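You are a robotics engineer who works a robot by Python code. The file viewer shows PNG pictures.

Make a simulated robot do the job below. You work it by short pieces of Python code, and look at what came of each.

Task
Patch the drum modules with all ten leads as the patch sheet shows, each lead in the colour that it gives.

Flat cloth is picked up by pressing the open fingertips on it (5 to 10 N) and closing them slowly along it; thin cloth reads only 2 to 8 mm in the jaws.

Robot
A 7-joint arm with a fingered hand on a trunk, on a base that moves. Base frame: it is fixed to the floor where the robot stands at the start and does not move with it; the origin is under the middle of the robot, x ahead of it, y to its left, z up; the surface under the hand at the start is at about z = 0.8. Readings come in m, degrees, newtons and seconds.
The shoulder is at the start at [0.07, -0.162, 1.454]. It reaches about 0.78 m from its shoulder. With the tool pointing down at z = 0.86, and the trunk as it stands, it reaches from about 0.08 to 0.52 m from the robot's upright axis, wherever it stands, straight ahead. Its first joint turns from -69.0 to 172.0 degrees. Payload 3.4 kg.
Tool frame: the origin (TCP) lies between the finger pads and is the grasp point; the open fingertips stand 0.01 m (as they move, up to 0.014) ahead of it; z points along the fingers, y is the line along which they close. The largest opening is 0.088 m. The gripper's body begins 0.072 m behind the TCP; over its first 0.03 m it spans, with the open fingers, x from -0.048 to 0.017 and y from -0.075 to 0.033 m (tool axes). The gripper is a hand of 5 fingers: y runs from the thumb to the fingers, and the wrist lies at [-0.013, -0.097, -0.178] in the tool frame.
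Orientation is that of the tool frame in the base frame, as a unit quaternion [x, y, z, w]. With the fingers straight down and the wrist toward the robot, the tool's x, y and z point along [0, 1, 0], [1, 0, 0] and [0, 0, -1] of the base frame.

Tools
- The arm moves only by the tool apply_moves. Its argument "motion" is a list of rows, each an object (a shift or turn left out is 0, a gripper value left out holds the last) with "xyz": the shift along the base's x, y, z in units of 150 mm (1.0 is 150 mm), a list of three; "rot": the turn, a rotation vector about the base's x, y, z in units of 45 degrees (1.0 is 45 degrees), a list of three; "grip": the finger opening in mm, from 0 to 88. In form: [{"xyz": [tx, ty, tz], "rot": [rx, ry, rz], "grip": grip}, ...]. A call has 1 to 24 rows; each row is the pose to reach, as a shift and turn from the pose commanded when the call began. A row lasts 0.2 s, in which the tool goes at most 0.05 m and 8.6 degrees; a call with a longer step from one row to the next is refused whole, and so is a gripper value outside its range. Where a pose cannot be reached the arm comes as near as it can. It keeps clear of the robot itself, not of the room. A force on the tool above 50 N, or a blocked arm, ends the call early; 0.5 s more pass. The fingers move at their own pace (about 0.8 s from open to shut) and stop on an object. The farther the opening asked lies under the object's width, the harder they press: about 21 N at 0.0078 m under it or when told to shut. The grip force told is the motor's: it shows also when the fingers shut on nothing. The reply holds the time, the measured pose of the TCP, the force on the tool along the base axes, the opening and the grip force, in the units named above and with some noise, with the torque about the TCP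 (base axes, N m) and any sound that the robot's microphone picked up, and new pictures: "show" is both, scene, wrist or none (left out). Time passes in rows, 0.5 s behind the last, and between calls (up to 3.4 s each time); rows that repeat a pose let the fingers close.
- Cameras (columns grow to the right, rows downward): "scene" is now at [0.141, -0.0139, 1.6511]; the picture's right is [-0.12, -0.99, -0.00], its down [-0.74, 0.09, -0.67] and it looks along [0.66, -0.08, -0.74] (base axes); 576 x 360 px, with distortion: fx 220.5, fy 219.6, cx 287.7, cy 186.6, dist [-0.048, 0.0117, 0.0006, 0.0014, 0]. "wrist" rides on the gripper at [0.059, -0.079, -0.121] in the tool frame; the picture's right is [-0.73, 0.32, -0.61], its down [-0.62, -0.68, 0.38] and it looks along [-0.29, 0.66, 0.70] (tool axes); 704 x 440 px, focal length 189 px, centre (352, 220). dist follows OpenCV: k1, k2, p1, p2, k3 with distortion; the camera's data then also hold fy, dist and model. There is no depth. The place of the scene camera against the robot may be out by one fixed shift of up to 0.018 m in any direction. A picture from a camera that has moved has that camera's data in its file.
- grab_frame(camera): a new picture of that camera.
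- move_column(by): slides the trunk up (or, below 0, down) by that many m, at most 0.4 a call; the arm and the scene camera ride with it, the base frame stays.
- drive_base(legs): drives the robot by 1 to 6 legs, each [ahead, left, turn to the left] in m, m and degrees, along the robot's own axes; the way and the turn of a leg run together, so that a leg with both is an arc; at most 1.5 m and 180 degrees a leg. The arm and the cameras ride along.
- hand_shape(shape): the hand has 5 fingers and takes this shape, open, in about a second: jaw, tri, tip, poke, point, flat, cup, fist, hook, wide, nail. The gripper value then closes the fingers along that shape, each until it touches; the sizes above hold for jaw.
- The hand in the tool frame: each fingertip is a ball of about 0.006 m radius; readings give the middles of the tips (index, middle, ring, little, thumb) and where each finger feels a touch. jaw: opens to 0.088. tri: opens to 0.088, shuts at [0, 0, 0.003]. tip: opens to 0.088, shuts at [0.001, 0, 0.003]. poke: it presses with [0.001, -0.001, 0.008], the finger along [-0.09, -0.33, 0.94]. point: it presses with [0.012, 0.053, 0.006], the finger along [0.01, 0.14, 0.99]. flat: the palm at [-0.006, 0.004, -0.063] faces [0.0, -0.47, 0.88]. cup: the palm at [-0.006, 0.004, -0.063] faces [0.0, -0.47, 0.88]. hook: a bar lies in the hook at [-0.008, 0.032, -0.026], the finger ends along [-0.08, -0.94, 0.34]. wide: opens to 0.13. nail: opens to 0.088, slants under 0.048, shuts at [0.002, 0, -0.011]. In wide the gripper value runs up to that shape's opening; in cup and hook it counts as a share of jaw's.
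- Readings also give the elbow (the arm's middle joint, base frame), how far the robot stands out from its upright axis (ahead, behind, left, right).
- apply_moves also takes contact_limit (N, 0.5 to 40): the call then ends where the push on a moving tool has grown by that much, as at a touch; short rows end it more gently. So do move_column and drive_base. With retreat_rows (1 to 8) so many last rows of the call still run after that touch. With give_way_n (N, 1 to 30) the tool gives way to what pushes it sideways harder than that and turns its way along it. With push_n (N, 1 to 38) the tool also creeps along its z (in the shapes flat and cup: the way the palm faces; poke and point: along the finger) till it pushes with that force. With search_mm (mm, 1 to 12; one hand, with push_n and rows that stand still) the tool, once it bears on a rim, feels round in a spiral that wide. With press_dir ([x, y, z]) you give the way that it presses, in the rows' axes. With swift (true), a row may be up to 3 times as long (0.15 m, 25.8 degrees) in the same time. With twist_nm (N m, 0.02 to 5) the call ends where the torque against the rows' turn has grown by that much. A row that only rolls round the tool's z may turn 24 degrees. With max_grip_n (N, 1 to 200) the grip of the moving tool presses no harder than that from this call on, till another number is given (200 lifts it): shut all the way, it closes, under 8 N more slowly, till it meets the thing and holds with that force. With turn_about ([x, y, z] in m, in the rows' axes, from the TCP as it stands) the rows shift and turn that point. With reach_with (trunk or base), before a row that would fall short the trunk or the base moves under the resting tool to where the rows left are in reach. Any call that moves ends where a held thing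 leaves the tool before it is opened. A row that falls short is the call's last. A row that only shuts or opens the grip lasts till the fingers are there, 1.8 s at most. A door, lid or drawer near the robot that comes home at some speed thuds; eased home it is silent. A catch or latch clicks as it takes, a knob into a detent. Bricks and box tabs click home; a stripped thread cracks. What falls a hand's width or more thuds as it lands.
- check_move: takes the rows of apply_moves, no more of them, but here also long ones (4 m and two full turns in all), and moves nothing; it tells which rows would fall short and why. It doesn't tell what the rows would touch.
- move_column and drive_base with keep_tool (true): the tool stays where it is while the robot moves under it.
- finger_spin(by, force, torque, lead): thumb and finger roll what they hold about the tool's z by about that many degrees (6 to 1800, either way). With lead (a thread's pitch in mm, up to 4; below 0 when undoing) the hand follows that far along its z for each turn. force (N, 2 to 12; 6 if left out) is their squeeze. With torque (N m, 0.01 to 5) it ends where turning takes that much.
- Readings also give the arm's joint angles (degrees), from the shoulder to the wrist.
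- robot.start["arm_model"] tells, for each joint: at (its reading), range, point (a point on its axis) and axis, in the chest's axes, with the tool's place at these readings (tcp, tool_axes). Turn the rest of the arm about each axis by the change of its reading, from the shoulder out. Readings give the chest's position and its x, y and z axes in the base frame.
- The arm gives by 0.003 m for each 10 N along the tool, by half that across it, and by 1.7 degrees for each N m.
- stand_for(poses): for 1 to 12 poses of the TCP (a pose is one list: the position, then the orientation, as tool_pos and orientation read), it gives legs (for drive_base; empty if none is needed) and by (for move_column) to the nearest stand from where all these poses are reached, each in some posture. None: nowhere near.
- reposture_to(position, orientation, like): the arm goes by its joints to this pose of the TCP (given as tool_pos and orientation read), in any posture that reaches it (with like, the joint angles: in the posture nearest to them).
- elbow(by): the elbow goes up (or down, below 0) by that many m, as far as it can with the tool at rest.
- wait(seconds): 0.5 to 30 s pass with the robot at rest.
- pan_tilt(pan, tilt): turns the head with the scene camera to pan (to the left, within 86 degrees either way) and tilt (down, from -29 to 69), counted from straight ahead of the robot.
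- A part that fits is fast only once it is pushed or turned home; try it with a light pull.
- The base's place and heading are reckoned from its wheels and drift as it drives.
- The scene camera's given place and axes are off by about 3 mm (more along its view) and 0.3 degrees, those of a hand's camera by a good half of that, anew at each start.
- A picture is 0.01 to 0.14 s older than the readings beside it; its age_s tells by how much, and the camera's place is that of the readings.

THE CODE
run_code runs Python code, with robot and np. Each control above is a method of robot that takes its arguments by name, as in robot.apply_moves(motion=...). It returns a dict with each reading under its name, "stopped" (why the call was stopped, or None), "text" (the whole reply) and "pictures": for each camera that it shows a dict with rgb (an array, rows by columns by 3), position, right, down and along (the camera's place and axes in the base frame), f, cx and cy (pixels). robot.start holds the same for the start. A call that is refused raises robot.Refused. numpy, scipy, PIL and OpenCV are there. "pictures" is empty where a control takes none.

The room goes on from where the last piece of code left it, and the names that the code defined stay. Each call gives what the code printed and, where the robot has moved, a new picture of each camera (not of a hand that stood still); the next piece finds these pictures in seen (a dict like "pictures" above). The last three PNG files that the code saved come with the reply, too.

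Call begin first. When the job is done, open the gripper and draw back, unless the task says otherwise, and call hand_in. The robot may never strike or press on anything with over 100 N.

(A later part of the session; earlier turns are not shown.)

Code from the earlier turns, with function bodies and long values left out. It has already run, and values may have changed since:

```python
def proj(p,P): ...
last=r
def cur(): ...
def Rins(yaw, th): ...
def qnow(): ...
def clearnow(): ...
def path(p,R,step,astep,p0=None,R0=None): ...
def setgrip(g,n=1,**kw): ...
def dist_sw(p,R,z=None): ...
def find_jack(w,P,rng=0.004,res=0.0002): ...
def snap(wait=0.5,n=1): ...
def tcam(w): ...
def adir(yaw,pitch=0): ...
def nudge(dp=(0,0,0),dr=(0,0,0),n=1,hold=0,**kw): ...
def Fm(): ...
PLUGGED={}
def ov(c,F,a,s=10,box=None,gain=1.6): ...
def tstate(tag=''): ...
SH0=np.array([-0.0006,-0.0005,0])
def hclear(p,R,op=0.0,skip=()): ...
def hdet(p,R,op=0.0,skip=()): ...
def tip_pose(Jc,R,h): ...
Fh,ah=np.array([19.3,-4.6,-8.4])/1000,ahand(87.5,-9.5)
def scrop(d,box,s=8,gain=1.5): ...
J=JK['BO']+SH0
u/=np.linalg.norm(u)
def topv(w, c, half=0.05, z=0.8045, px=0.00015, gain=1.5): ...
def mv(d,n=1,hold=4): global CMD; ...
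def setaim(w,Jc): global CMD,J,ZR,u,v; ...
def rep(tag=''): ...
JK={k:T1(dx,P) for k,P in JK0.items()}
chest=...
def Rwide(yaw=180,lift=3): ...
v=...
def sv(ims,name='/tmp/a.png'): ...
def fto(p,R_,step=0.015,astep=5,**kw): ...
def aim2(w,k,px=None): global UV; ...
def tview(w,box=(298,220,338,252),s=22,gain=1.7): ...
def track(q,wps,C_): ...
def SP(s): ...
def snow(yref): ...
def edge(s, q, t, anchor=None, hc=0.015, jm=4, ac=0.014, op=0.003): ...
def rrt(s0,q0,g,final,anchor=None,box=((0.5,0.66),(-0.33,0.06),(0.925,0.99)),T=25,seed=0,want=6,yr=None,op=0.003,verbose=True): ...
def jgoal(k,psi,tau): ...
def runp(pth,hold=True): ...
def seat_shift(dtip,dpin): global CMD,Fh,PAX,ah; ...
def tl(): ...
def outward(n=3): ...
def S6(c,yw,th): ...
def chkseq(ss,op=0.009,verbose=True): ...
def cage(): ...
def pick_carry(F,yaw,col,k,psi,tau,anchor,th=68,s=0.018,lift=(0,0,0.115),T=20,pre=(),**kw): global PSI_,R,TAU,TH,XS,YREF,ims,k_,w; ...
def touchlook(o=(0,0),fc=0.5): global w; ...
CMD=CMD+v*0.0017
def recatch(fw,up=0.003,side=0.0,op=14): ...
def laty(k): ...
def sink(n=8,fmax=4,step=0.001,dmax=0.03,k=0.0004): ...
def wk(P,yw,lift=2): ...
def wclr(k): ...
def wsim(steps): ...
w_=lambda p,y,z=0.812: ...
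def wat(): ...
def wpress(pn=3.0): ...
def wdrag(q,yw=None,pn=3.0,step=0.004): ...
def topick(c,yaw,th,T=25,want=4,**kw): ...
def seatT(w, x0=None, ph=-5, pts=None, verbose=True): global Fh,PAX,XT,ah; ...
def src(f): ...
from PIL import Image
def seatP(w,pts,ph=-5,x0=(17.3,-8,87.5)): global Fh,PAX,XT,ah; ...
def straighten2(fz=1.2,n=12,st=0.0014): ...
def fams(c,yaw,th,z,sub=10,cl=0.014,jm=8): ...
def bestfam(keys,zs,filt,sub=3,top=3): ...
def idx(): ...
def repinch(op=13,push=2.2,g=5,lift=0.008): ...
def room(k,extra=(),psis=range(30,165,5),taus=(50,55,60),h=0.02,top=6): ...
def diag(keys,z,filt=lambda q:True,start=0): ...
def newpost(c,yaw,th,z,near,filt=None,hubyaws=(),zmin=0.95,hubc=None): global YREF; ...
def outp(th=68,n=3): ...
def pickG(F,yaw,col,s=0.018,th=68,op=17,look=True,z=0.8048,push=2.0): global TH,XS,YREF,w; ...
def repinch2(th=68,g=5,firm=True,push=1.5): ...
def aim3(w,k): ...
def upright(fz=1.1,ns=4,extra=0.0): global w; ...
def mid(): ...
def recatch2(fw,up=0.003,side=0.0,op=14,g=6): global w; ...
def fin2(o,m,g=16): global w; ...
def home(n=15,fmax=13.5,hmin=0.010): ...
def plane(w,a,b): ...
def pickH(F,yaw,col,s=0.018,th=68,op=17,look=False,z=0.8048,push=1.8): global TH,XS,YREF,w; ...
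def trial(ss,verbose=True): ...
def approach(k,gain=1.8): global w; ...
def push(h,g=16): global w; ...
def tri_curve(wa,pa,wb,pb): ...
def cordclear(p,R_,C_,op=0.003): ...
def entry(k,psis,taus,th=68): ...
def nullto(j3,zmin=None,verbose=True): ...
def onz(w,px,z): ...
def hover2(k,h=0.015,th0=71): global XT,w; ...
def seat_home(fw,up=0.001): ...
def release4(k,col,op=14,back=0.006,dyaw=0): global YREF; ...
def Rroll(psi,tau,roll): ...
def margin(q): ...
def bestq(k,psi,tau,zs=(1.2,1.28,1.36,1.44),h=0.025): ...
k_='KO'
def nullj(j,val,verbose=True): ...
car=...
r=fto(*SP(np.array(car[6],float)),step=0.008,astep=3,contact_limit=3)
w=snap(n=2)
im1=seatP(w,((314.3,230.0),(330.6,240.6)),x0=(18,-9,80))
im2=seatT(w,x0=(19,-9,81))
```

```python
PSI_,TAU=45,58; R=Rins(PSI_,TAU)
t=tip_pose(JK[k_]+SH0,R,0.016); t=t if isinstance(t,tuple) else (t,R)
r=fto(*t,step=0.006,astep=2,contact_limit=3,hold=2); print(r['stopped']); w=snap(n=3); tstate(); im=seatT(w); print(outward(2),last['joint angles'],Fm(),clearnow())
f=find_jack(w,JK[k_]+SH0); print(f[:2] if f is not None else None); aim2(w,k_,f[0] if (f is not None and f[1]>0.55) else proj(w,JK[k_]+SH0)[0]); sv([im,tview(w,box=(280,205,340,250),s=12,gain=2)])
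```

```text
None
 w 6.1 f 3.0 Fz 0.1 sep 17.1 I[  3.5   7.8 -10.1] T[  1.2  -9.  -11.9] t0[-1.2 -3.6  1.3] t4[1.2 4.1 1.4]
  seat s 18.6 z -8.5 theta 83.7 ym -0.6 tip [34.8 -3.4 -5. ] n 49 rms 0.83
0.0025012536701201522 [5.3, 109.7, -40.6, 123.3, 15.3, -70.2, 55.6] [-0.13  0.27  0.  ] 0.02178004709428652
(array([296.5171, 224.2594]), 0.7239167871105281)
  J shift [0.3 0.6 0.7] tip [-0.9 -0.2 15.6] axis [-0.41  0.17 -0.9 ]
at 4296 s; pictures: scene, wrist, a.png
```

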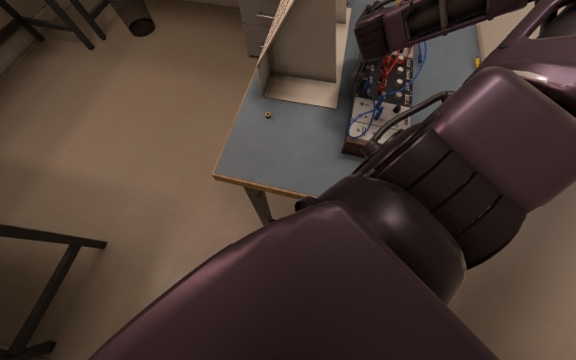

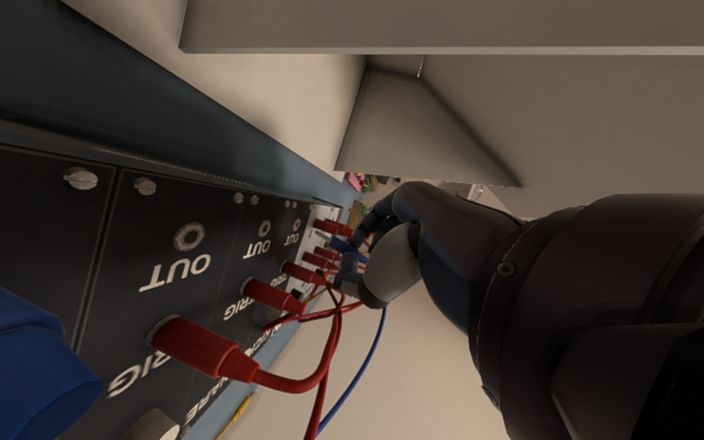

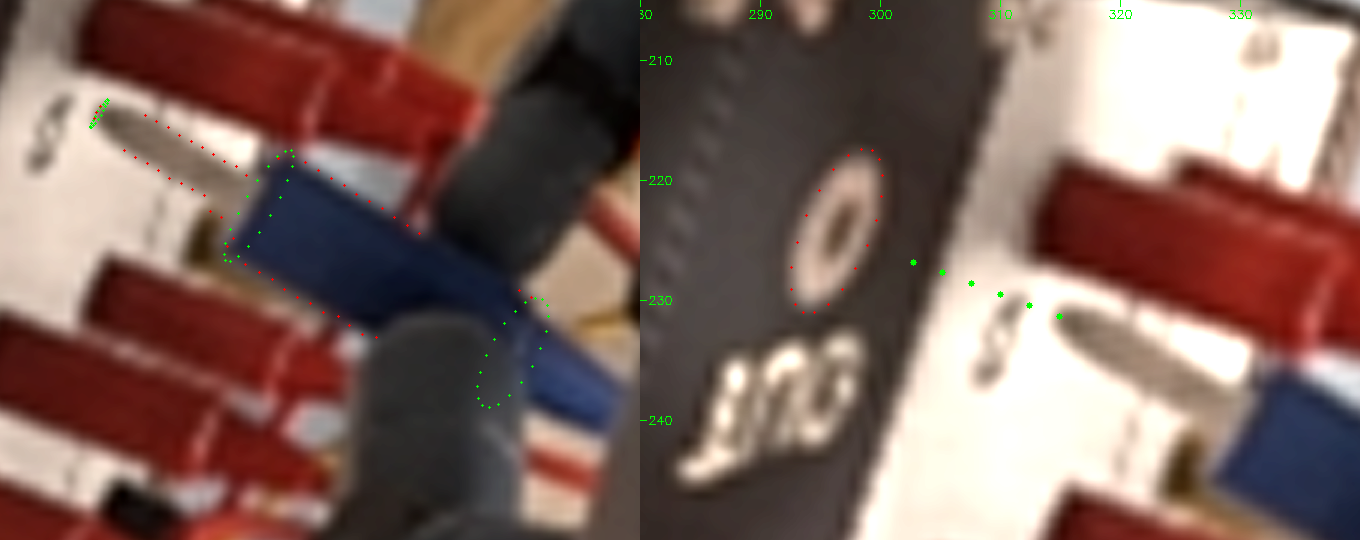

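```python
def approach2(k,gain=1.8,box=(296,214,336,246)):
    global w
    mv([0,0,0.005]-CMD,hold=2); w=snap(n=3); im=seatT(w); aim3(w,k) or setaim(w,J); i0=tview(w,box=box,s=16,gain=gain); z_,_im=touchlook((0,0)); sv([i0,tview(w,box=box,s=16,gain=gain)]); return z_
approach2('KO')
```

```text
seat s 18.6 z -8.4 theta 85.1 ym -0.6 tip [34.9 -3.4 -5.6] n 49 rms 0.83
  poor jack fit, kept
   (0, 0) z 0.7 F [ 0.7 -0.1  1.2] w 6.1 read [ 1.4 -0.1  1.9]
at 4302 s; pictures: scene, wrist, a.png
```

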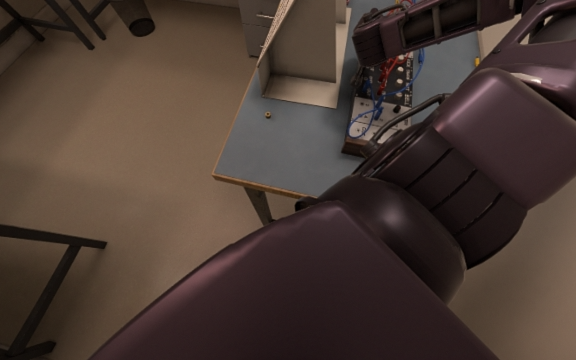

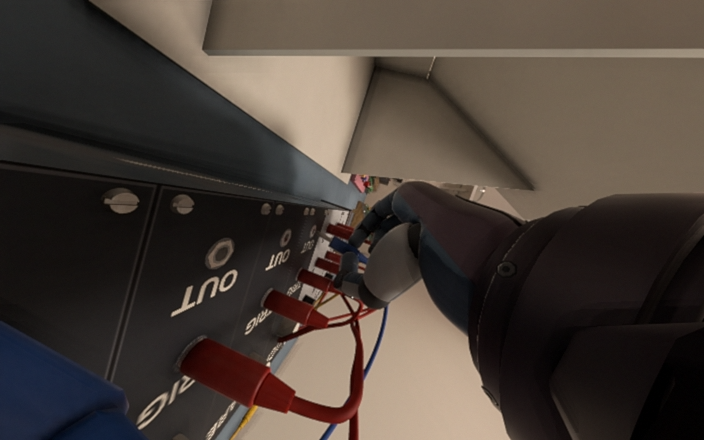

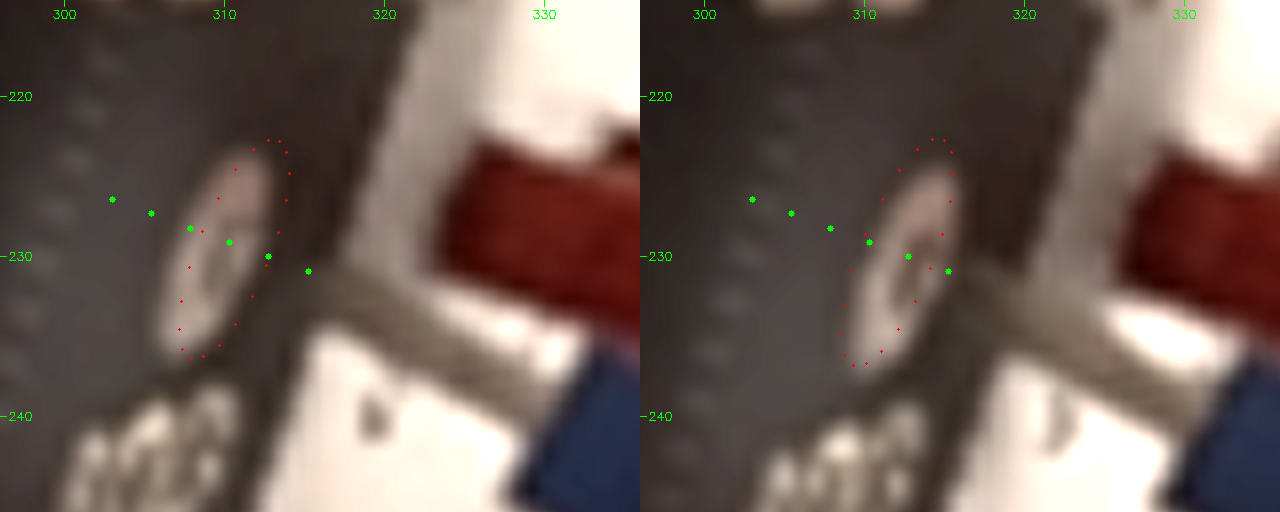

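```python
mv([0,0,0.003],hold=2); w=snap(n=4); i0=tview(w,box=(296,214,336,246),s=16,gain=2.2); f=find_jack(w,JK[k_]+SH0); print(f[:2], proj(w,J)[0]); sv([i0]); print(u,v)
```

```text
(array([308.6693, 232.917 ]), 0.40744411807104397) [310.748  227.9914]
[0.1869 0.9824 0.    ] [-0.9824  0.1869  0.    ]
at 4303 s; pictures: scene, wrist, a.png
```

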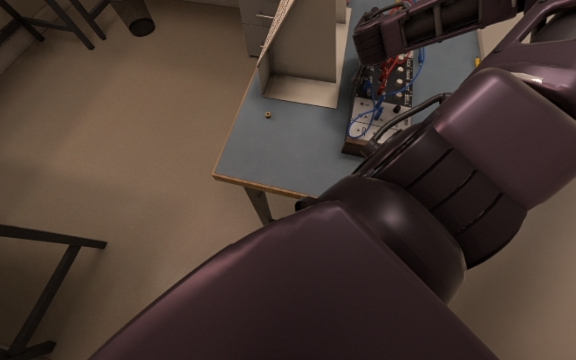

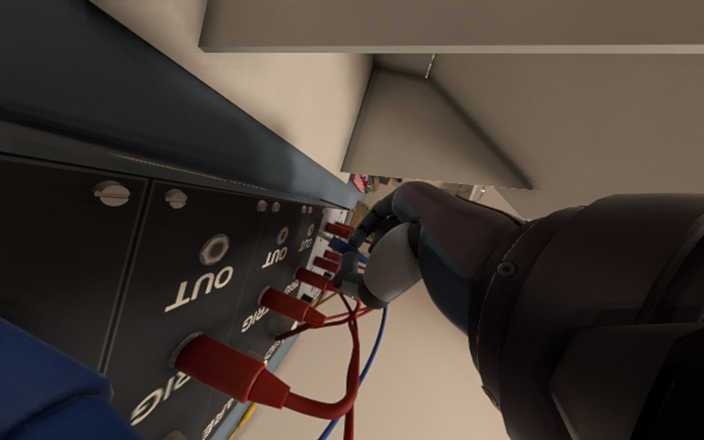

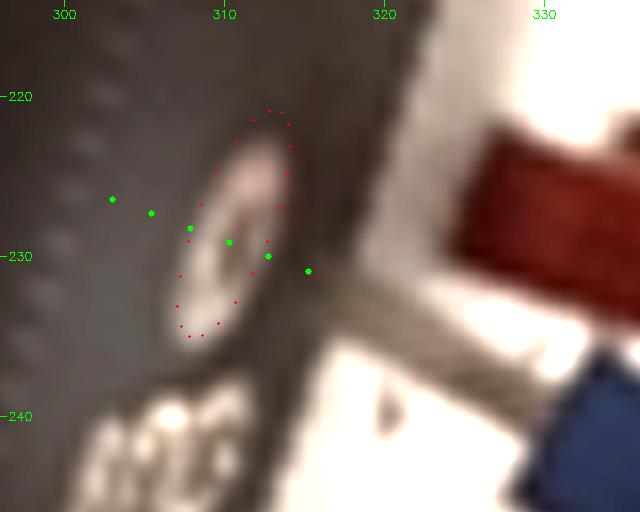

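```python
aim2(w,k_,(310.4,229.3)); z_,im=touchlook((-4.5,0)); sv([tview(w,box=(296,214,336,246),s=18,gain=2.4)])
```

```text
J shift [ 0.3 -0.3  0.8] tip [1.8 0.1 3.3] axis [-0.43  0.18 -0.89]
   (-4.5, 0) z -0.4 F [0.  0.2 1. ] w 6.1 read [-4.2  0.5 -1.3]
at 4310 s; pictures: scene, wrist, a.png
```

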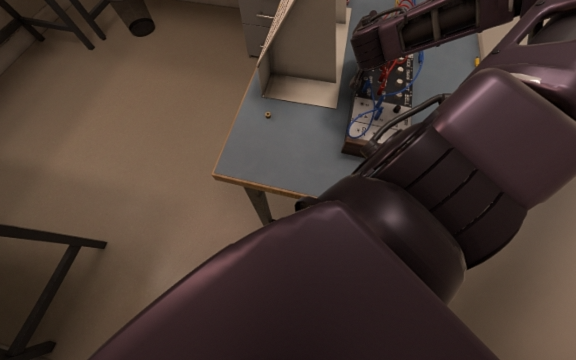

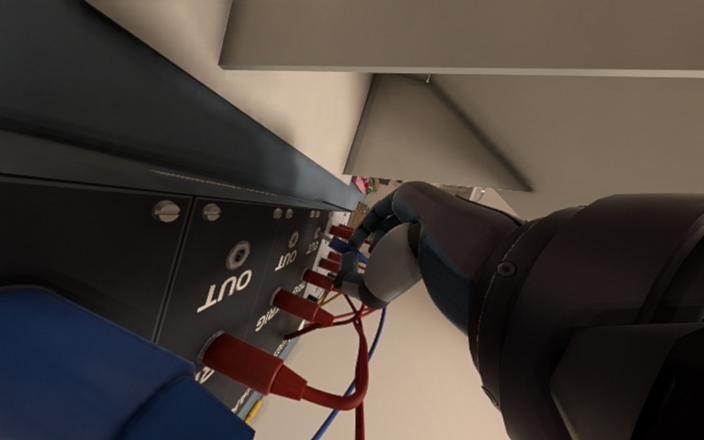

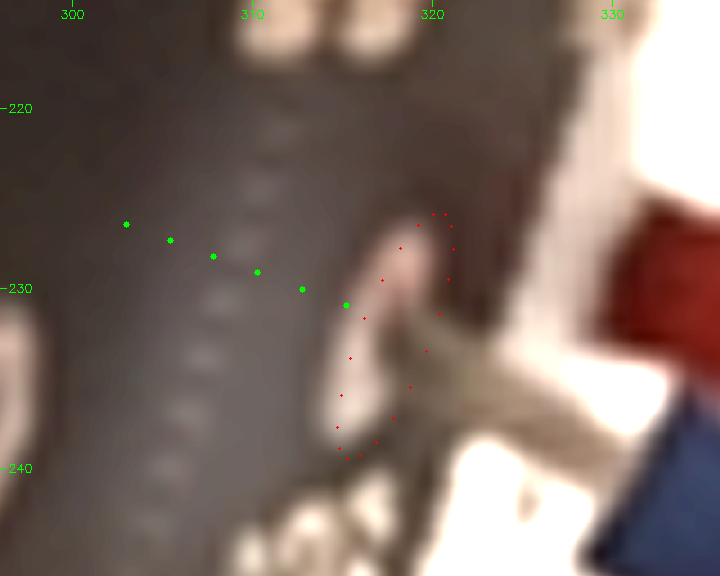

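```python
seat_shift(0.0045,0); upright(ns=3); print(clearnow())
```

```text
tip moved [ 4.3  0.  -1.3] axis [-0.3   0.18 -0.94]
  pinch [ 9.4 -5.9 28.1]
  str pinch cmd 8.2 -5.2 h 28.1 read 8.5 -4.4 27.2 | F 0.3 -0.2 1.9 w 6.1 g 3 
  str pinch cmd 7.0 -4.4 h 28.5 read 6.4 -3.4 28.4 | F 0.3 -0.2 1.2 w 6.1 g 3 
  str pinch cmd 5.8 -3.7 h 28.5 read 5.3 -3.5 29.2 | F 0.1 -0.3 1.9 w 6.1 g 3 
  str pinch cmd 4.6 -2.9 h 28.9 read 4.8 -1.7 28.8 | F 0.2 -0.4 0.4 w 6.1 g 4 
  str pinch cmd 3.5 -2.2 h 28.4 read 4.0 -1.7 28.9 | F 0.1 0.1 0.6 w 6.1 g 3 
  str pinch cmd 2.2 -1.4 h 28.5 read 2.8 -0.7 29.0 | F 0.3 -0.3 -0.2 w 6.1 g 3 
  str pinch cmd 1.0 -0.7 h 28.0 read 1.2 0.3 27.6 | F 0.2 -0.0 0.9 w 6.1 g 3 
  str pinch cmd 0.0 0.0 h 28.0 read 0.1 1.4 27.4 | F -0.1 -0.1 0.9 w 6.1 g 3 
  sink pinch cmd 0.0 0.0 h 27.1 read -1.8 1.5 25.7 | F -0.1 -0.1 1.5 w 6.1 g 3 
  sink pinch cmd 0.0 0.0 h 26.2 read -1.1 1.7 26.7 | F 0.1 -0.0 1.8 w 6.6 g 3 
  sink pinch cmd 0.0 0.0 h 25.3 read -1.1 1.7 26.6 | F -0.3 0.0 1.6 w 6.6 g 3 
  outward 0.0045348261582611 mid [-4.2  1.2 28.6]
0.012651990393275275
at 4320 s; pictures: scene, wrist, a.png
```

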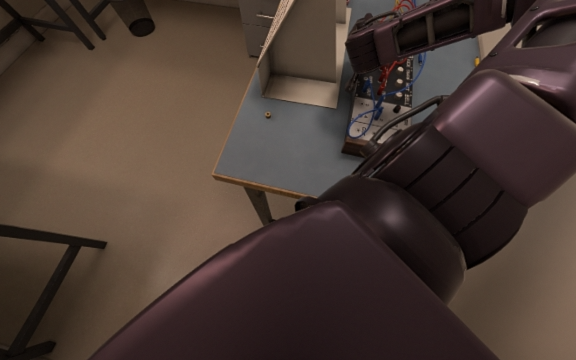

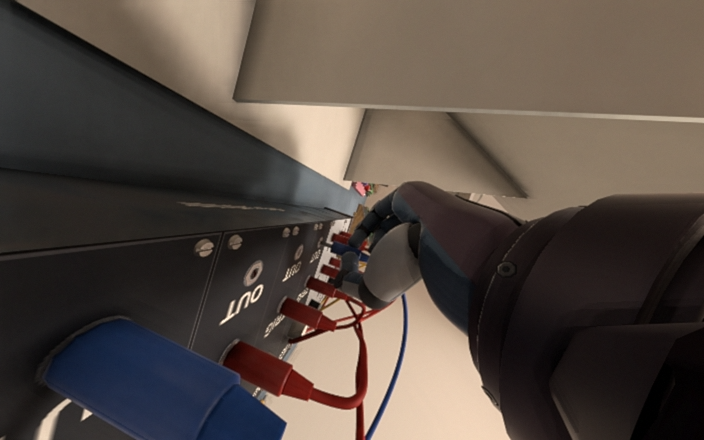

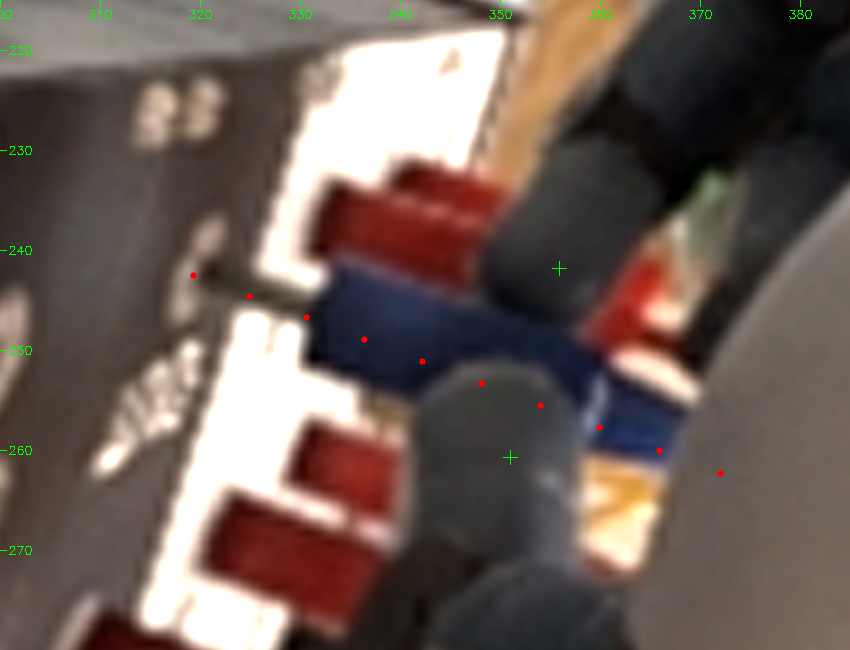

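```python
p_,R_=cur()
for d in ([0,0,0],adir(PSI_)*0.004+[0,0,-0.012]):
    h=hdet(p_+d,R_,skip=(k_,)); print({k:round(v_*1000) for k,v_ in h.items() if v_<0.03})
for i in range(2):
    if Fm()[2]<2.2: mv(np.r_[laty(0.0004)[:2],-0.0009],hold=3); rep('sink')
print(outward(2))
```

```text
{'BO': 29, 'ST': 14, 'KT': 20, 'D': 26, 'case': 22, 'sheet': 15, 'tips': 22}
{'BO': 22, 'ST': 11, 'KT': 15, 'D': 22, 'case': 10, 'sheet': 18, 'tips': 10}
  sink pinch cmd 0.0 0.0 h 24.4 read -0.3 1.3 24.2 | F 0.0 0.2 1.8 w 6.6 g 3 
  sink pinch cmd 0.0 0.0 h 23.5 read -0.2 1.3 24.2 | F 0.0 0.2 1.2 w 6.6 g 3 
0.005439210890394326
at 4323 s; pictures: scene, wrist
```

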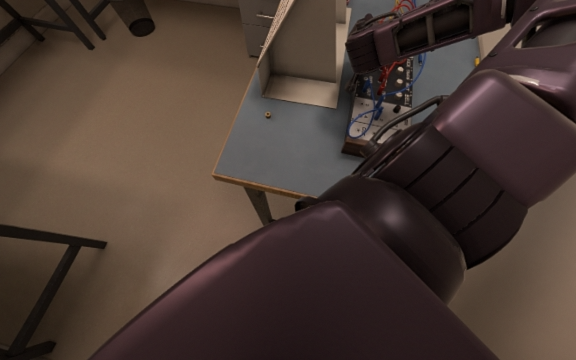

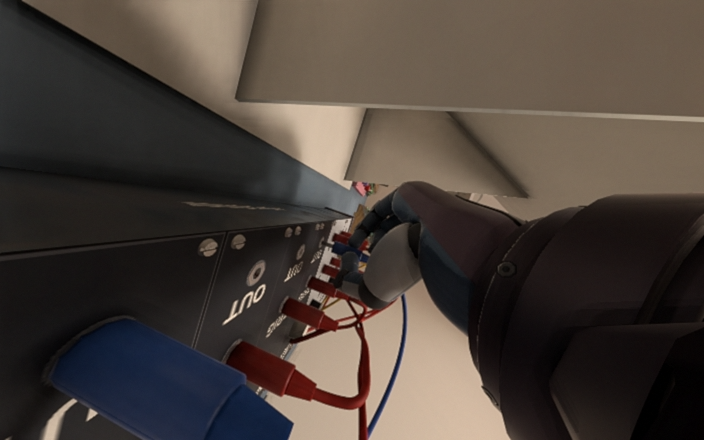

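```python
ok=seat_home(0.005,up=0.002); print(ok)
```

```text
shut w 6.4 f 5.7 Fz 0.0 sep 17.2 I[  3.4   7.8 -11.1] T[  2.3  -9.3 -12.5] t0[-0.5 -3.8 -0.2] t4[-0.3  3.9  0.2]
  room (0.0073, 'ST') outward 1.2 mid(fw,left,h) [ 0.9  0.7 26.1] F [0.2 0.4 0.9]
   pinch cmd 0.0 0.0 h 25.1 read 1.1 0.1 26.1 | F 0.1 -0.1 0.3 w 6.4 g 6 
   pinch cmd 0.0 0.0 h 24.1 read 1.6 0.5 26.3 | F 0.2 0.2 2.3 w 6.5 g 6 
   pinch cmd 0.0 0.0 h 23.1 read 1.5 0.9 24.6 | F 0.5 -0.2 3.5 w 6.6 g 6 
 w 5.1 f 16.3 Fz 2.1 sep 15.1 I[  3.    6.6 -10.6] T[  1.8  -8.3 -12.8] t0[-0.3 -2.5 -0.2] t4[0.1 3.3 0.1]
   pinch cmd 0.0 0.0 h 22.6 read 1.8 0.3 25.3 | F 0.8 0.1 3.6 w 5.1 g 16 
   pinch cmd -0.0 -0.1 h 21.1 read 0.6 -0.2 21.9 | F 0.2 0.2 2.6 w 5.1 g 16 
   pinch cmd 0.0 0.0 h 19.6 read 0.6 0.2 21.7 | F -0.9 0.1 3.3 w 5.1 g 17 
   pinch cmd -0.1 -0.1 h 18.1 read 2.3 0.3 21.1 | F -0.7 0.1 6.8 w 5.4 g 16 
   pinch cmd -0.1 -0.1 h 17.1 read 2.1 0.6 21.0 | F -0.1 -0.2 7.3 w 5.2 g 16 
   pinch cmd -0.1 -0.2 h 16.1 read 1.3 0.2 19.1 | F -1.0 -0.1 9.2 w 5.2 g 16 
   pinch cmd -0.1 -0.2 h 15.1 read -0.0 1.0 19.0 | F -1.0 -0.3 9.1 w 5.2 g 16 
   pinch cmd -0.2 -0.4 h 14.1 read 0.2 0.8 18.7 | F -1.3 0.0 10.0 w 5.6 g 16 
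   pinch cmd -0.7 -0.5 h 13.1 read 0.9 -0.6 18.9 | F -1.4 -0.1 11.2 w 5.6 g 16 
   pinch cmd -1.2 -0.5 h 12.1 read 1.0 0.6 16.0 | F -0.3 0.7 7.6 w 5.0 g 16 ['heard: snap']
 w 5.0 f 15.9 Fz 7.6 sep 15.4 I[  3.6   6.6 -11. ] T[  2.4  -8.7 -11.7] t0[ 0.5 -3.   0.3] t4[0.6 4.  0.6]
True
True
at 4344 s; pictures: scene, wrist, a.png
```

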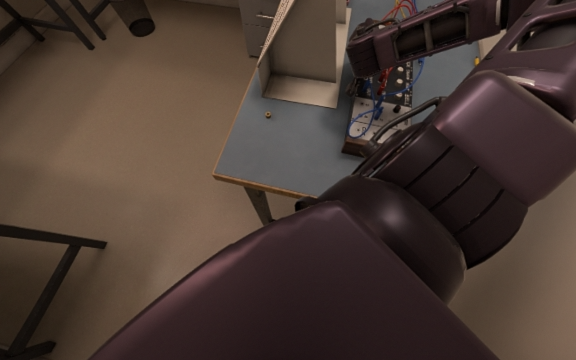

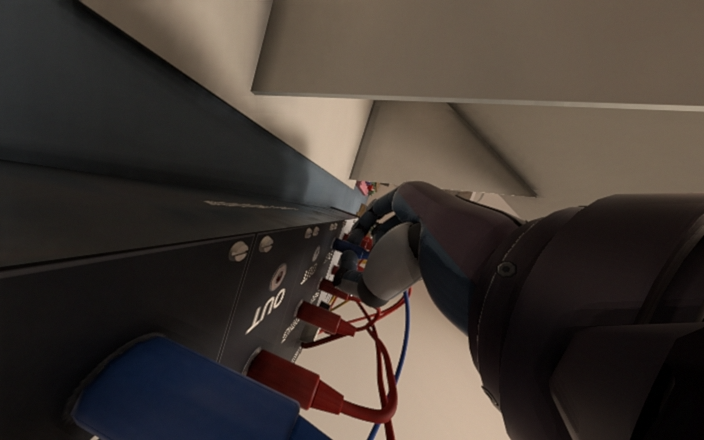

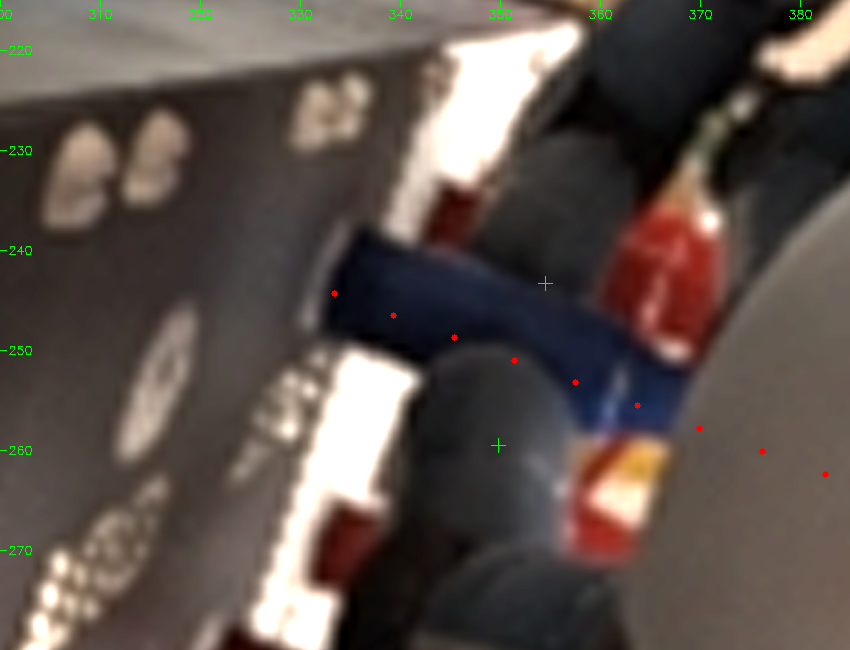

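```python
YREF=225; s=snow(YREF); s[2]+=0.0045; b=-adir(PSI_)
for back,dyaw in ((0.004,8),(0.003,12)):
    ss=[s+np.r_[b[:2]*back*0.6,0.012,dyaw*0.2,-2,0],s+np.r_[b[:2]*back*1.6,0.03,dyaw*0.6,-6,0],s+np.r_[b[:2]*back*0.5,0.09,dyaw,-22,0]]
    print(chkseq(ss,op=0.007))
```

```text
[0.462, -0.066, 0.878, 226.589, 146.175, 1.072] m 10 arm 17 hand 8 ST [5, 108, -41, 124, 14, -69, 57]
    [0.459, -0.069, 0.896, 229.789, 142.175, 1.072] m 17 arm 18 hand 12 ST [8, 114, -44, 125, 16, -60, 59]
    [0.462, -0.066, 0.956, 232.989, 126.175, 1.072] m 16 arm 22 hand 19 sheet [11, 131, -46, 118, 40, -27, 54]
True
    [0.463, -0.066, 0.878, 227.389, 146.175, 1.072] m 10 arm 17 hand 7 ST [5, 109, -42, 124, 13, -68, 58]
    [0.46, -0.068, 0.896, 232.189, 142.175, 1.072] m 19 arm 20 hand 12 ST [8, 116, -46, 125, 14, -56, 60]
    [0.463, -0.065, 0.956, 236.989, 126.175, 1.072] m 14 arm 23 hand 20 sheet [10, 133, -48, 118, 34, -21, 57]
True
at 4344 s; pictures: none, as the robot has not moved
```

```python
back,dyaw=0.004,8
ss=[s+np.r_[b[:2]*back*0.6,0.012,dyaw*0.2,-2,0],s+np.r_[b[:2]*back*1.6,0.03,dyaw*0.6,-6,0],s+np.r_[b[:2]*back*0.5,0.09,dyaw,-22,0]]
nudge([0,0,0.0045],hold=3); setgrip(14,n=4)
for t in ss:
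    r=fto(*SP(t),step=0.008,contact_limit=3.5); print(r['stopped'])
    if r['stopped']: break
PLUGGED['KO']='b'; YREF=ss[-1][3]; w=snap(n=2); Image.fromarray(scrop(w,(0,60,560,440),s=2,gain=1.6)).save('/tmp/b.png'); print(snow(YREF),Fm())
```

```text
None
None
None
[  0.4606  -0.0649   0.9545 233.0504 126.222    1.0697] [-0.14 -0.12  0.25]
at 4353 s; pictures: scene, wrist, b.png
```

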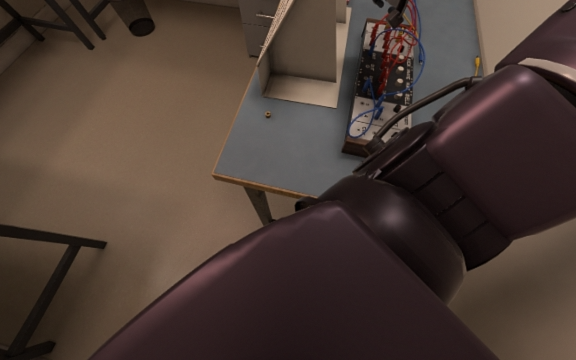

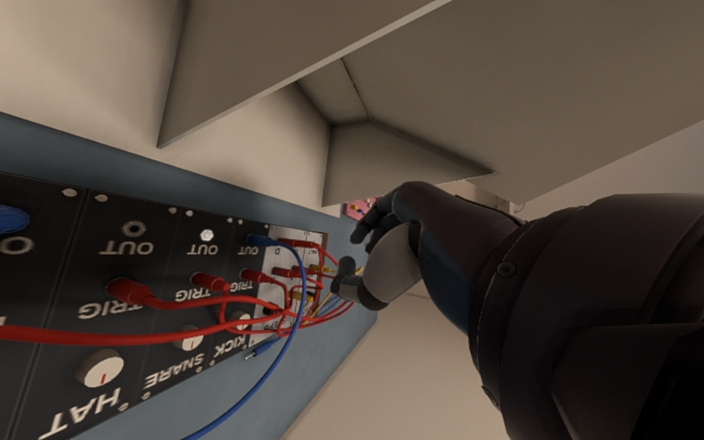

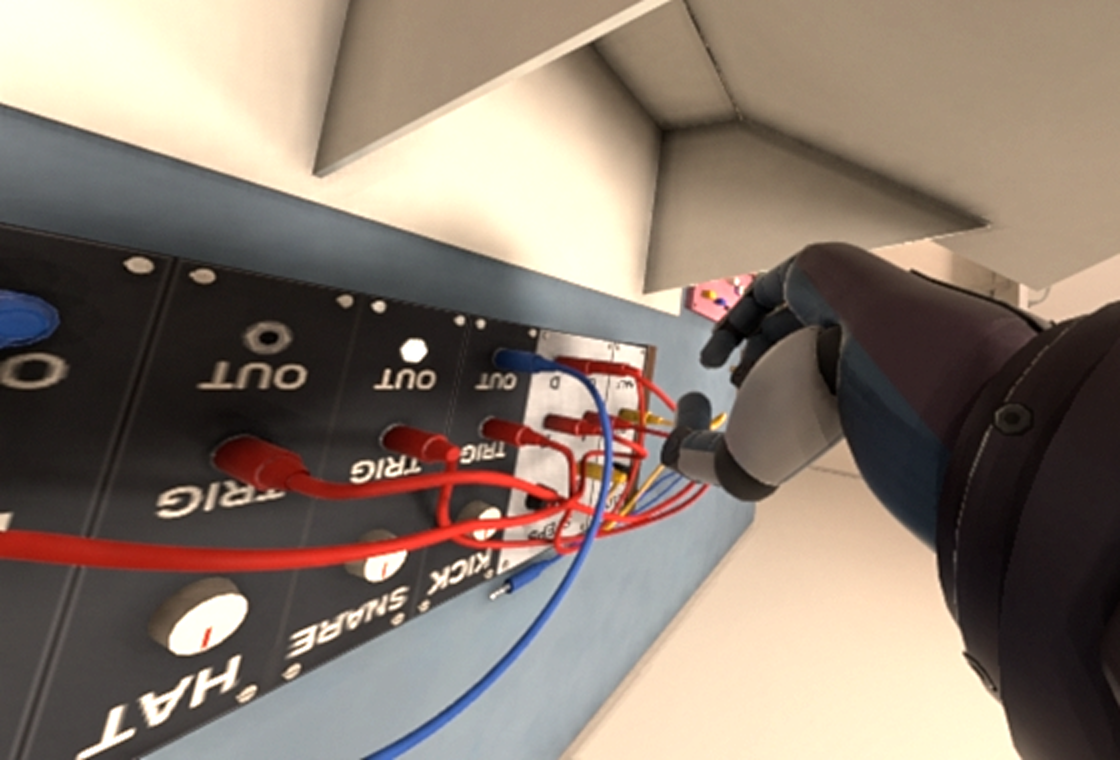

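```python
T3=(44,48,52,56,60)
room('SO',taus=T3); room('SO',['HO'],taus=T3); room('HO',taus=T3); room('HO',['SO'],taus=T3)
room('M3',taus=T3); room('M3',['M4'],taus=T3); room('M4',taus=T3); room('M4',['M3'],taus=T3)
room('HO',['M3'],taus=T3); room('HO',['M4'],taus=T3); room('HO',['M3','M4','SO'],taus=T3);room('SO',['M3','M4'],taus=T3)
room('MO',taus=T3); room('MO',['M3','M4'],taus=T3); room('MAIN',['MO'],taus=T3); room('MAIN',['MO','M3','M4'],taus=T3); room('M3',['MO','MAIN'],taus=T3); room('M4',['MO','MAIN','M3'],taus=T3)
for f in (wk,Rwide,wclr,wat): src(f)
```

```text
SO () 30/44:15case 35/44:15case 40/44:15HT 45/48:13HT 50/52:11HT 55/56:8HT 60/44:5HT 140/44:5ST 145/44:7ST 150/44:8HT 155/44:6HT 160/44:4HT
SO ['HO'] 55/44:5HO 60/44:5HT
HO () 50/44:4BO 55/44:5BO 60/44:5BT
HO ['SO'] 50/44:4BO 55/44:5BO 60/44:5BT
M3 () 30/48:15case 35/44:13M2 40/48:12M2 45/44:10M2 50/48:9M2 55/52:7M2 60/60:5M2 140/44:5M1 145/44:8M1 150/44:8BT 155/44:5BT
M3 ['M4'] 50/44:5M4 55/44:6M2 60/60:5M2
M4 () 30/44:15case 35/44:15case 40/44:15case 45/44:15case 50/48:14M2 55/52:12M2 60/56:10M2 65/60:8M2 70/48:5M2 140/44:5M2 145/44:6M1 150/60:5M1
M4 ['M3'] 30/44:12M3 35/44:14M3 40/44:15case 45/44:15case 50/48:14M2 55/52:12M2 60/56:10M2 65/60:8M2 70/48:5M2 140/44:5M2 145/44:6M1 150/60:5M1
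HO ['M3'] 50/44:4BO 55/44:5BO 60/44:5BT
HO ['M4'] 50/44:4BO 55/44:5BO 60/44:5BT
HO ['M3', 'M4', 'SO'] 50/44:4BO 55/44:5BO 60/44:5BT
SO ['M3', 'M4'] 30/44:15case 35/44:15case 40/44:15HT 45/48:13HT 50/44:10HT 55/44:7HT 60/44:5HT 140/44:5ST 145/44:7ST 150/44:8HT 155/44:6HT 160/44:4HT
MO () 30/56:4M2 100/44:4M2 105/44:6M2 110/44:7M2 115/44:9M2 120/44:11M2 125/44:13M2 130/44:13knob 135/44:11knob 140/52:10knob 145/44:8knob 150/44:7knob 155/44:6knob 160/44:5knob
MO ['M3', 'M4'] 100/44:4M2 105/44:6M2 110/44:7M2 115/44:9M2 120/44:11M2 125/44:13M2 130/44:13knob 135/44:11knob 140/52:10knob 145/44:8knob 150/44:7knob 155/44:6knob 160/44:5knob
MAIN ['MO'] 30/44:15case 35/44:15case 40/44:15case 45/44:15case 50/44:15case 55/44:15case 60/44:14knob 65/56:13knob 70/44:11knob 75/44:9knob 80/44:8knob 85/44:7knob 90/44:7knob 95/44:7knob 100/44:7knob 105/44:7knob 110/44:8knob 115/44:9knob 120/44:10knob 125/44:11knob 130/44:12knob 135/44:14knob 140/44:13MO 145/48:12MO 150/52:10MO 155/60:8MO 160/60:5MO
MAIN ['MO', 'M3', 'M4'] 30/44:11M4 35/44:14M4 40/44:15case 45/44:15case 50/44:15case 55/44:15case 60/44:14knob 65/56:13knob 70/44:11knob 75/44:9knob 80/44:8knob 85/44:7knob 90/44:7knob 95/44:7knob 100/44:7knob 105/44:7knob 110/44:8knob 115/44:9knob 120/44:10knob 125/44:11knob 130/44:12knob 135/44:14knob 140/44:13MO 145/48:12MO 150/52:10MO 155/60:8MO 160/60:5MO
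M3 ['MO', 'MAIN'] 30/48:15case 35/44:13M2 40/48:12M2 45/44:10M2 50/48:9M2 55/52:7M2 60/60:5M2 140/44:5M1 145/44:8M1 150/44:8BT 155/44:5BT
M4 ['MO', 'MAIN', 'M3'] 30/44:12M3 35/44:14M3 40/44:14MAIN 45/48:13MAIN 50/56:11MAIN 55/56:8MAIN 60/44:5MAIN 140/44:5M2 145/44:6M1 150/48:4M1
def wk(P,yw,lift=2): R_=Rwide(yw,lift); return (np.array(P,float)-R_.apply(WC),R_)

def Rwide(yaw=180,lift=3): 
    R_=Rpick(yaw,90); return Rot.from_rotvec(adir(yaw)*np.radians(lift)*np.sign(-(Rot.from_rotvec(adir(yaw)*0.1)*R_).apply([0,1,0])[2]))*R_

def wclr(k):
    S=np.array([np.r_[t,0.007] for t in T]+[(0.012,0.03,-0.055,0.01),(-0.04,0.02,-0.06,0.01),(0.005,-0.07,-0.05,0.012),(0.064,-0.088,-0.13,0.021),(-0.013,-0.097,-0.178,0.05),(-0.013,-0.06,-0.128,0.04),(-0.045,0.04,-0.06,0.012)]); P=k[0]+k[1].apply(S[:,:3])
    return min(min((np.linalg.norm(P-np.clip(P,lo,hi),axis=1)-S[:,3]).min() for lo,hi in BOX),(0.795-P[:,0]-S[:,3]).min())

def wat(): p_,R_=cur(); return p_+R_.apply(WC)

at 4353 s; pictures: none, as the robot has not moved
```

```python
pth=[(0.50,-0.06,0.99,225,112,1.07),(0.60,-0.02,0.975,195,95,1.07),(0.60,-0.02,0.975,195,95,1.13),(0.635,0.03,0.92,182,90,1.13)]
ok=trial(pth)
if ok:
    runp([np.array(x,float) for x in pth],hold=False); w=snap(n=2); sv([topv(w,(0.65,0.08),half=0.16,px=0.0004)])
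```

```text
[0.5, -0.06, 0.99, 225.0, 112.0, 1.07] m -50 arm -1000 hand 36 sheet [0, 145, -53, 111, 63, -2, 50]
    [0.6, -0.02, 0.975, 195.0, 95.0, 1.07] m -50 arm -1000 hand 80 sheet [-23, 143, -74, 87, 64, 32, 95]
    [0.6, -0.02, 0.975, 195.0, 95.0, 1.13] m 6 arm 122 hand 109 IN [-19, 135, -68, 89, 67, 21, 85]
    [0.635, 0.03, 0.92, 182.0, 90.0, 1.13] m 14 arm 94 hand 87 case [-37, 123, -62, 69, 67, 25, 105]
at 4353 s; pictures: none, as the robot has not moved
```

```python
pth=[(0.475,-0.062,0.975,230,122,1.07),(0.475,-0.062,0.975,230,122,1.2),(0.52,-0.05,0.99,220,108,1.2),(0.60,-0.02,0.975,195,95,1.2),(0.635,0.03,0.92,182,90,1.2),(0.635,0.03,0.92,182,90,1.13)]
ok=trial(pth)
if ok:
    runp([np.array(x,float) for x in pth],hold=False); w=snap(n=2); sv([topv(w,(0.65,0.08),half=0.16,px=0.0004)])
```

```text
[0.475, -0.062, 0.975, 230.0, 122.0, 1.07] m 9 arm 33 hand 30 sheet [8, 138, -47, 115, 53, -18, 49]
    [0.475, -0.062, 0.975, 230.0, 122.0, 1.2] m 15 arm 44 hand 40 sheet [20, 112, -59, 114, 26, -34, 57]
    [0.52, -0.05, 0.99, 220.0, 108.0, 1.2] m 27 arm 55 hand 50 sheet [12, 120, -60, 104, 47, -13, 57]
    [0.6, -0.02, 0.975, 195.0, 95.0, 1.2] m 25 arm 91 hand 102 IN [-9, 122, -64, 88, 69, 7, 71]
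    [0.635, 0.03, 0.92, 182.0, 90.0, 1.2] m 24 arm 94 hand 87 case [-42, 112, -49, 64, 66, 17, 99]
    [0.635, 0.03, 0.92, 182.0, 90.0, 1.13] m 24 arm 94 hand 87 case [-37, 123, -62, 69, 67, 25, 105]
   [0.48, -0.06, 0.98, 230.0, 122.0, 1.07] w 15.3 f 0.0 [8, 139, -47, 116, 51, -17, 52] 0.045
   [0.48, -0.06, 0.98, 230.0, 122.0, 1.2] w 15.3 f 0.1 [18, 113, -58, 115, 25, -34, 60] 0.045
   [0.52, -0.05, 0.99, 220.0, 108.0, 1.2] w 15.3 f 0.2 [12, 121, -60, 105, 44, -14, 60] 0.087
   [0.6, -0.02, 0.98, 195.0, 95.0, 1.2] w 15.3 f 0.1 [-5, 122, -65, 90, 66, 4, 73] 0.123
   [0.64, 0.03, 0.92, 182.0, 90.0, 1.2] w 15.3 f 0.0 [-40, 112, -49, 65, 64, 16, 100] 0.093
   [0.64, 0.03, 0.92, 182.0, 90.0, 1.13] w 15.3 f 0.0 [-34, 123, -62, 69, 64, 23, 106] 0.093
at 4363 s; pictures: scene, wrist, a.png
```

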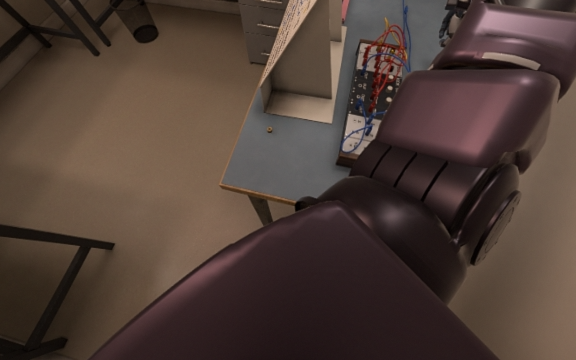

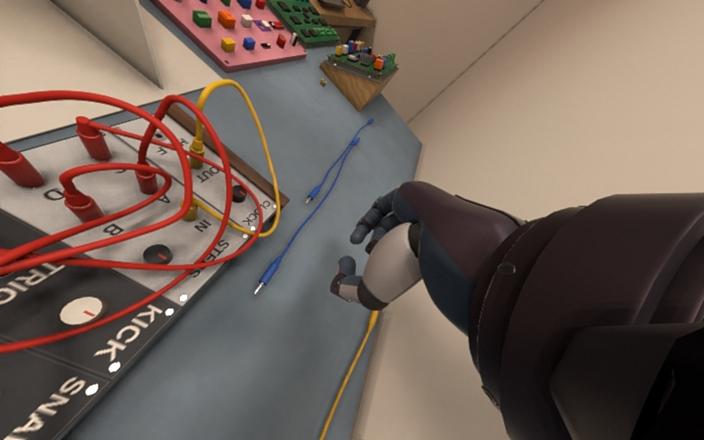

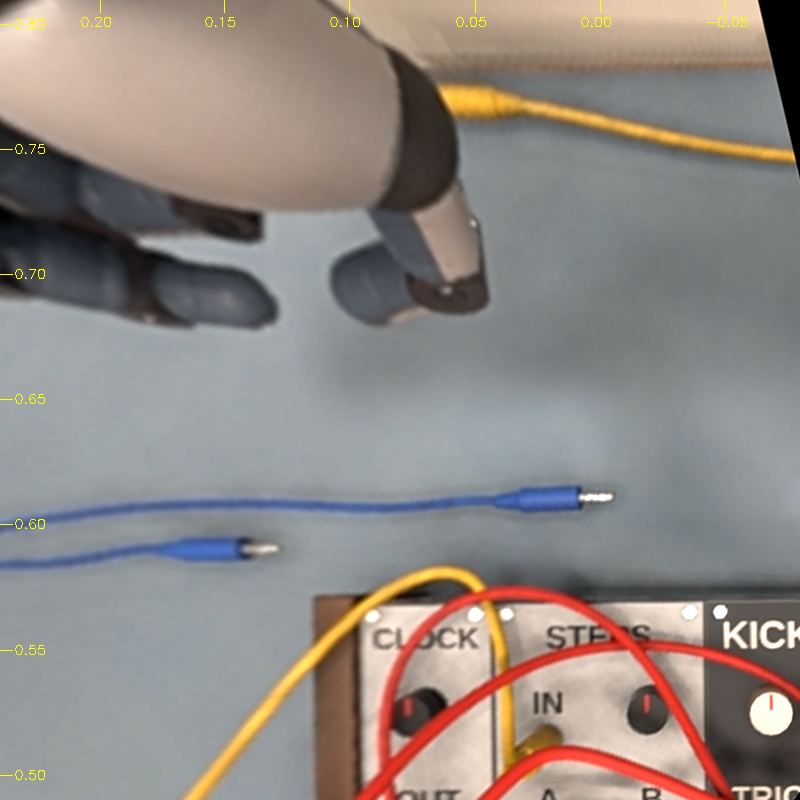

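```python
entry('M3',[28,32,36,40],[50,54,58]); 
for psi,tau in ((32,54),(36,54)): print(psi,tau); bestq('M3',psi,tau,zs=(1.28,1.36,1.44))
for hd in (280,295,310):
  for z in (1.2,1.27,1.35):
    s,Q=fams([0.665,-0.365,0.809],hd,68,z); print(hd,z,round(dist_sw(*SP(s),z),3),hclear(*SP(s),0.009),[np.round(np.degrees(q)).astype(int).tolist() for q in Q])
```

```text
28 50: 8BO/16M2/11M2/12case | 54: 10BO/16M2/11M2/12case | 58: 12BO/16M2/11M2/12case
32 50: 9M2/14M2/9M2/12M2 | 54: 11M2/14M2/9M2/12M2 | 58: 12M2/14M2/9M2/12case
36 50: 9M2/13M2/8M2/11M2 | 54: 10M2/13M2/8M2/11M2 | 58: 11M2/13M2/8M2/11M2
40 50: 8M2/11M2/7M2/9M2 | 54: 9M2/11M2/7M2/10M2 | 58: 10M2/11M2/7M2/10M2
32 54
   1.28 m9 c21 [-28, 14, 8, 118, -44, -73, 13] | m5 c40 [-28, 18, 5, 118, 137, 76, -164]
   1.36 m17 c23 [-24, 14, 4, 99, 129, 65, -152] | m11 c45 [-24, 21, -4, 99, -47, -71, 33] | m5 c38 [54, -18, 139, 99, -121, 43, -6]
   1.44 m21 c36 [-16, 16, -5, 74, 122, 60, -132] | m21 c36 [-16, 16, -5, 74, -58, -60, 48] | m10 c14 [42, -13, 137, 74, 77, -39, 155]
36 54
   1.28 m8 c49 [-31, 22, 3, 119, -41, -75, 18] | m7 c43 [-30, 18, 6, 119, 138, 72, -165] | m3 c59 [64, -20, 140, 119, -136, 53, 6]
   1.36 m21 c24 [-26, 14, 4, 99, -51, -60, 27] | m15 c47 [-26, 21, -3, 99, 132, 67, -148] | m5 c36 [53, -17, 139, 99, -124, 47, -4]
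   1.44 m25 c17 [-18, 11, 3, 75, 115, 51, -137] | m25 c26 [-18, 14, -1, 75, -62, -54, 45] | m7 c19 [43, -11, 142, 75, -111, 46, -23]
280 1.2 0.444 (0.0008, 'wall') []
280 1.27 0.485 (0.0008, 'wall') []
280 1.35 0.54 (0.0008, 'wall') []
295 1.2 0.439 (0.0138, 'table') [[-57, 100, -52, 92, 27, 52, 11], [8, 98, -105, 92, 8, 49, 25], [111, 77, 137, 92, 32, 54, 7]]
295 1.27 0.481 (0.0138, 'table') [[144, 96, 123, 78, 3, 49, 30], [18, 84, -120, 78, 16, 51, 21], [-36, 84, -57, 78, 3, 49, 30]]
295 1.35 0.536 (0.0138, 'table') [[162, 114, 112, 53, -6, 57, 35], [18, 62, -138, 53, 40, 62, 14], [-8, 67, -86, 53, 6, 57, 29], [-33, 61, -37, 53, -29, 60, 46], [15, 64, -130, 53, -145, -61, -164], [-33, 61, -37, 53, 151, -60, -134]]
310 1.2 0.43 (0.0138, 'table') [[-57, 103, -48, 95, 13, 46, 13], [-3, 99, -89, 95, -8, 45, 29], [51, 102, -132, 95, -28, 49, 45], [51, 102, -132, 95, 152, -49, -135], [113, 75, 138, 95, 20, 47, 8]]
310 1.27 0.472 (0.0138, 'table') [[157, 95, 113, 81, -13, 47, 33], [39, 84, -136, 81, 1, 46, 23], [-23, 85, -67, 81, -13, 47, 33], [-58, 81, -24, 81, 154, -49, -138]]
310 1.35 0.529 (0.0138, 'table') [[161, 114, 120, 57, -27, 55, 39], [161, 114, 120, 57, 153, -55, -141], [23, 64, -134, 57, 22, 54, 14], [-3, 68, -88, 57, -9, 53, 30], [-27, 64, -43, 57, -39, 58, 44], [-19, 66, -60, 57, 153, -55, -141], [-37, 54, -12, 57, 116, -68, -127]]
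at 4363 s; pictures: none, as the robot has not moved
```

```python
k_='M3'; PSI_,TAU=34,55; R=Rins(PSI_,TAU); g,fin=jgoal(k_,PSI_,TAU)
for hd,z in ((300,1.27),(300,1.35)):
    s,Q=fams([0.66,-0.365,0.83],hd,68,z)
    for q0 in Q:
        print(hd,z,np.round(np.degrees(q0)).astype(int).tolist())
        ok,(s1,q1,m)=edge(s,q0,np.r_[0.645,-0.33,0.92,hd-15,80,z],None,hc=-1,jm=2,ac=0.008)
        if ok: p=rrt(s1,q1,g,fin,box=((0.5,0.66),(-0.33,-0.15),(0.94,1.0)),T=10,yr=(190,320),want=4)
```

```text
300 1.27 [132, 91, 134, 84, 2, 47, 28]
  nodes 74 solutions 0 10s
300 1.27 [-48, 89, -46, 84, 2, 47, 28]
  nodes 85 solutions 0 10s
300 1.35 [156, 109, 121, 63, -14, 53, 38]
  nodes 64 solutions 0 10s
300 1.35 [25, 69, -136, 63, 29, 55, 14]
  nodes 66 solutions 0 10s
300 1.35 [-10, 73, -81, 63, -2, 52, 31]
  nodes 82 solutions 0 10s
300 1.35 [-38, 66, -33, 63, -32, 56, 48]
300 1.35 [-35, 68, -40, 63, 153, -55, -135]
300 1.35 [-46, 50, 5, 63, 112, -71, -118]
at 4363 s; pictures: none, as the robot has not moved
```

```python
def diag2(keys,filt=lambda q:True):
    ss=[np.array(k,float) for k in keys]; _,Qs=fams(ss[0][:3],ss[0][3],ss[0][4],ss[0][5],cl=0.014,jm=6)
    for q0 in [q for q in Qs if filt(np.degrees(q))]:
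        s=ss[0]; q=q0; M=99; n=0; log=[]
        for t in ss[1:]:
            ok,(s,q,m)=edge(s,q,t,None,hc=-1,jm=2,ac=0.008); M=min(M,m); log.append('%d:%s'%(m,np.round(np.degrees(q)).astype(int).tolist()))
            if not ok: break
            n+=1
        print('  ',np.round(np.degrees(q0)).astype(int).tolist(),'reached',n,'/',len(ss)-1,'m %.0f'%M,np.round(s,2).tolist()); print('       ',' '.join(log))
for z in (1.3,):
    diag2([(0.66,-0.365,0.83,300,68,z),(0.63,-0.33,0.92,285,72,z),(0.60,-0.28,0.95,245,75,z),(0.60,-0.28,0.95,245,75,1.42),(0.58,-0.26,0.97,205,85,1.42),(0.52,-0.24,0.98,205,110,1.42),np.r_[g,1.42],np.r_[fin[0],1.42],np.r_[fin[1],1.42]])
```

```text
[159, 97, 109, 77, -1, 48, 31] reached 4 / 8 m 9 [0.54, -0.25, 0.98, 205.0, 100.0, 1.42]
        14:[151, 78, 108, 94, 29, 51, 18] 17:[153, 73, 100, 103, 69, 57, 19] 17:[153, 95, 112, 81, 59, 46, 25] 18:[150, 90, 115, 107, 125, 50, -9] 9:[154, 91, 123, 117, 155, 57, -46]
   [24, 82, -124, 77, 12, 49, 22] reached 4 / 8 m 4 [0.54, -0.25, 0.98, 205.0, 100.0, 1.42]
        23:[30, 103, -117, 94, 7, 47, 36] 24:[40, 112, -122, 103, 36, 36, 40] 3:[37, 82, -142, 81, 70, 53, 20] 9:[32, 90, -127, 107, 125, 50, -9] 9:[37, 89, -121, 117, 155, 57, -45]
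   [-21, 83, -71, 77, -1, 48, 31] reached 4 / 8 m 9 [0.54, -0.25, 0.98, 205.0, 100.0, 1.42]
        30:[-24, 101, -75, 94, 28, 50, 19] 26:[-18, 107, -86, 103, 66, 54, 20] 28:[-16, 85, -80, 81, 60, 47, 24] 30:[-17, 90, -78, 107, 125, 50, -9] 9:[-11, 89, -72, 117, 155, 57, -46]
   [-57, 77, -23, 77, -21, 50, 44] reached 0 / 8 m 99 [0.66, -0.36, 0.83, 300.0, 68.0, 1.3]
        99:[-57, 77, -23, 77, -21, 50, 44]
at 4363 s; pictures: none, as the robot has not moved
```

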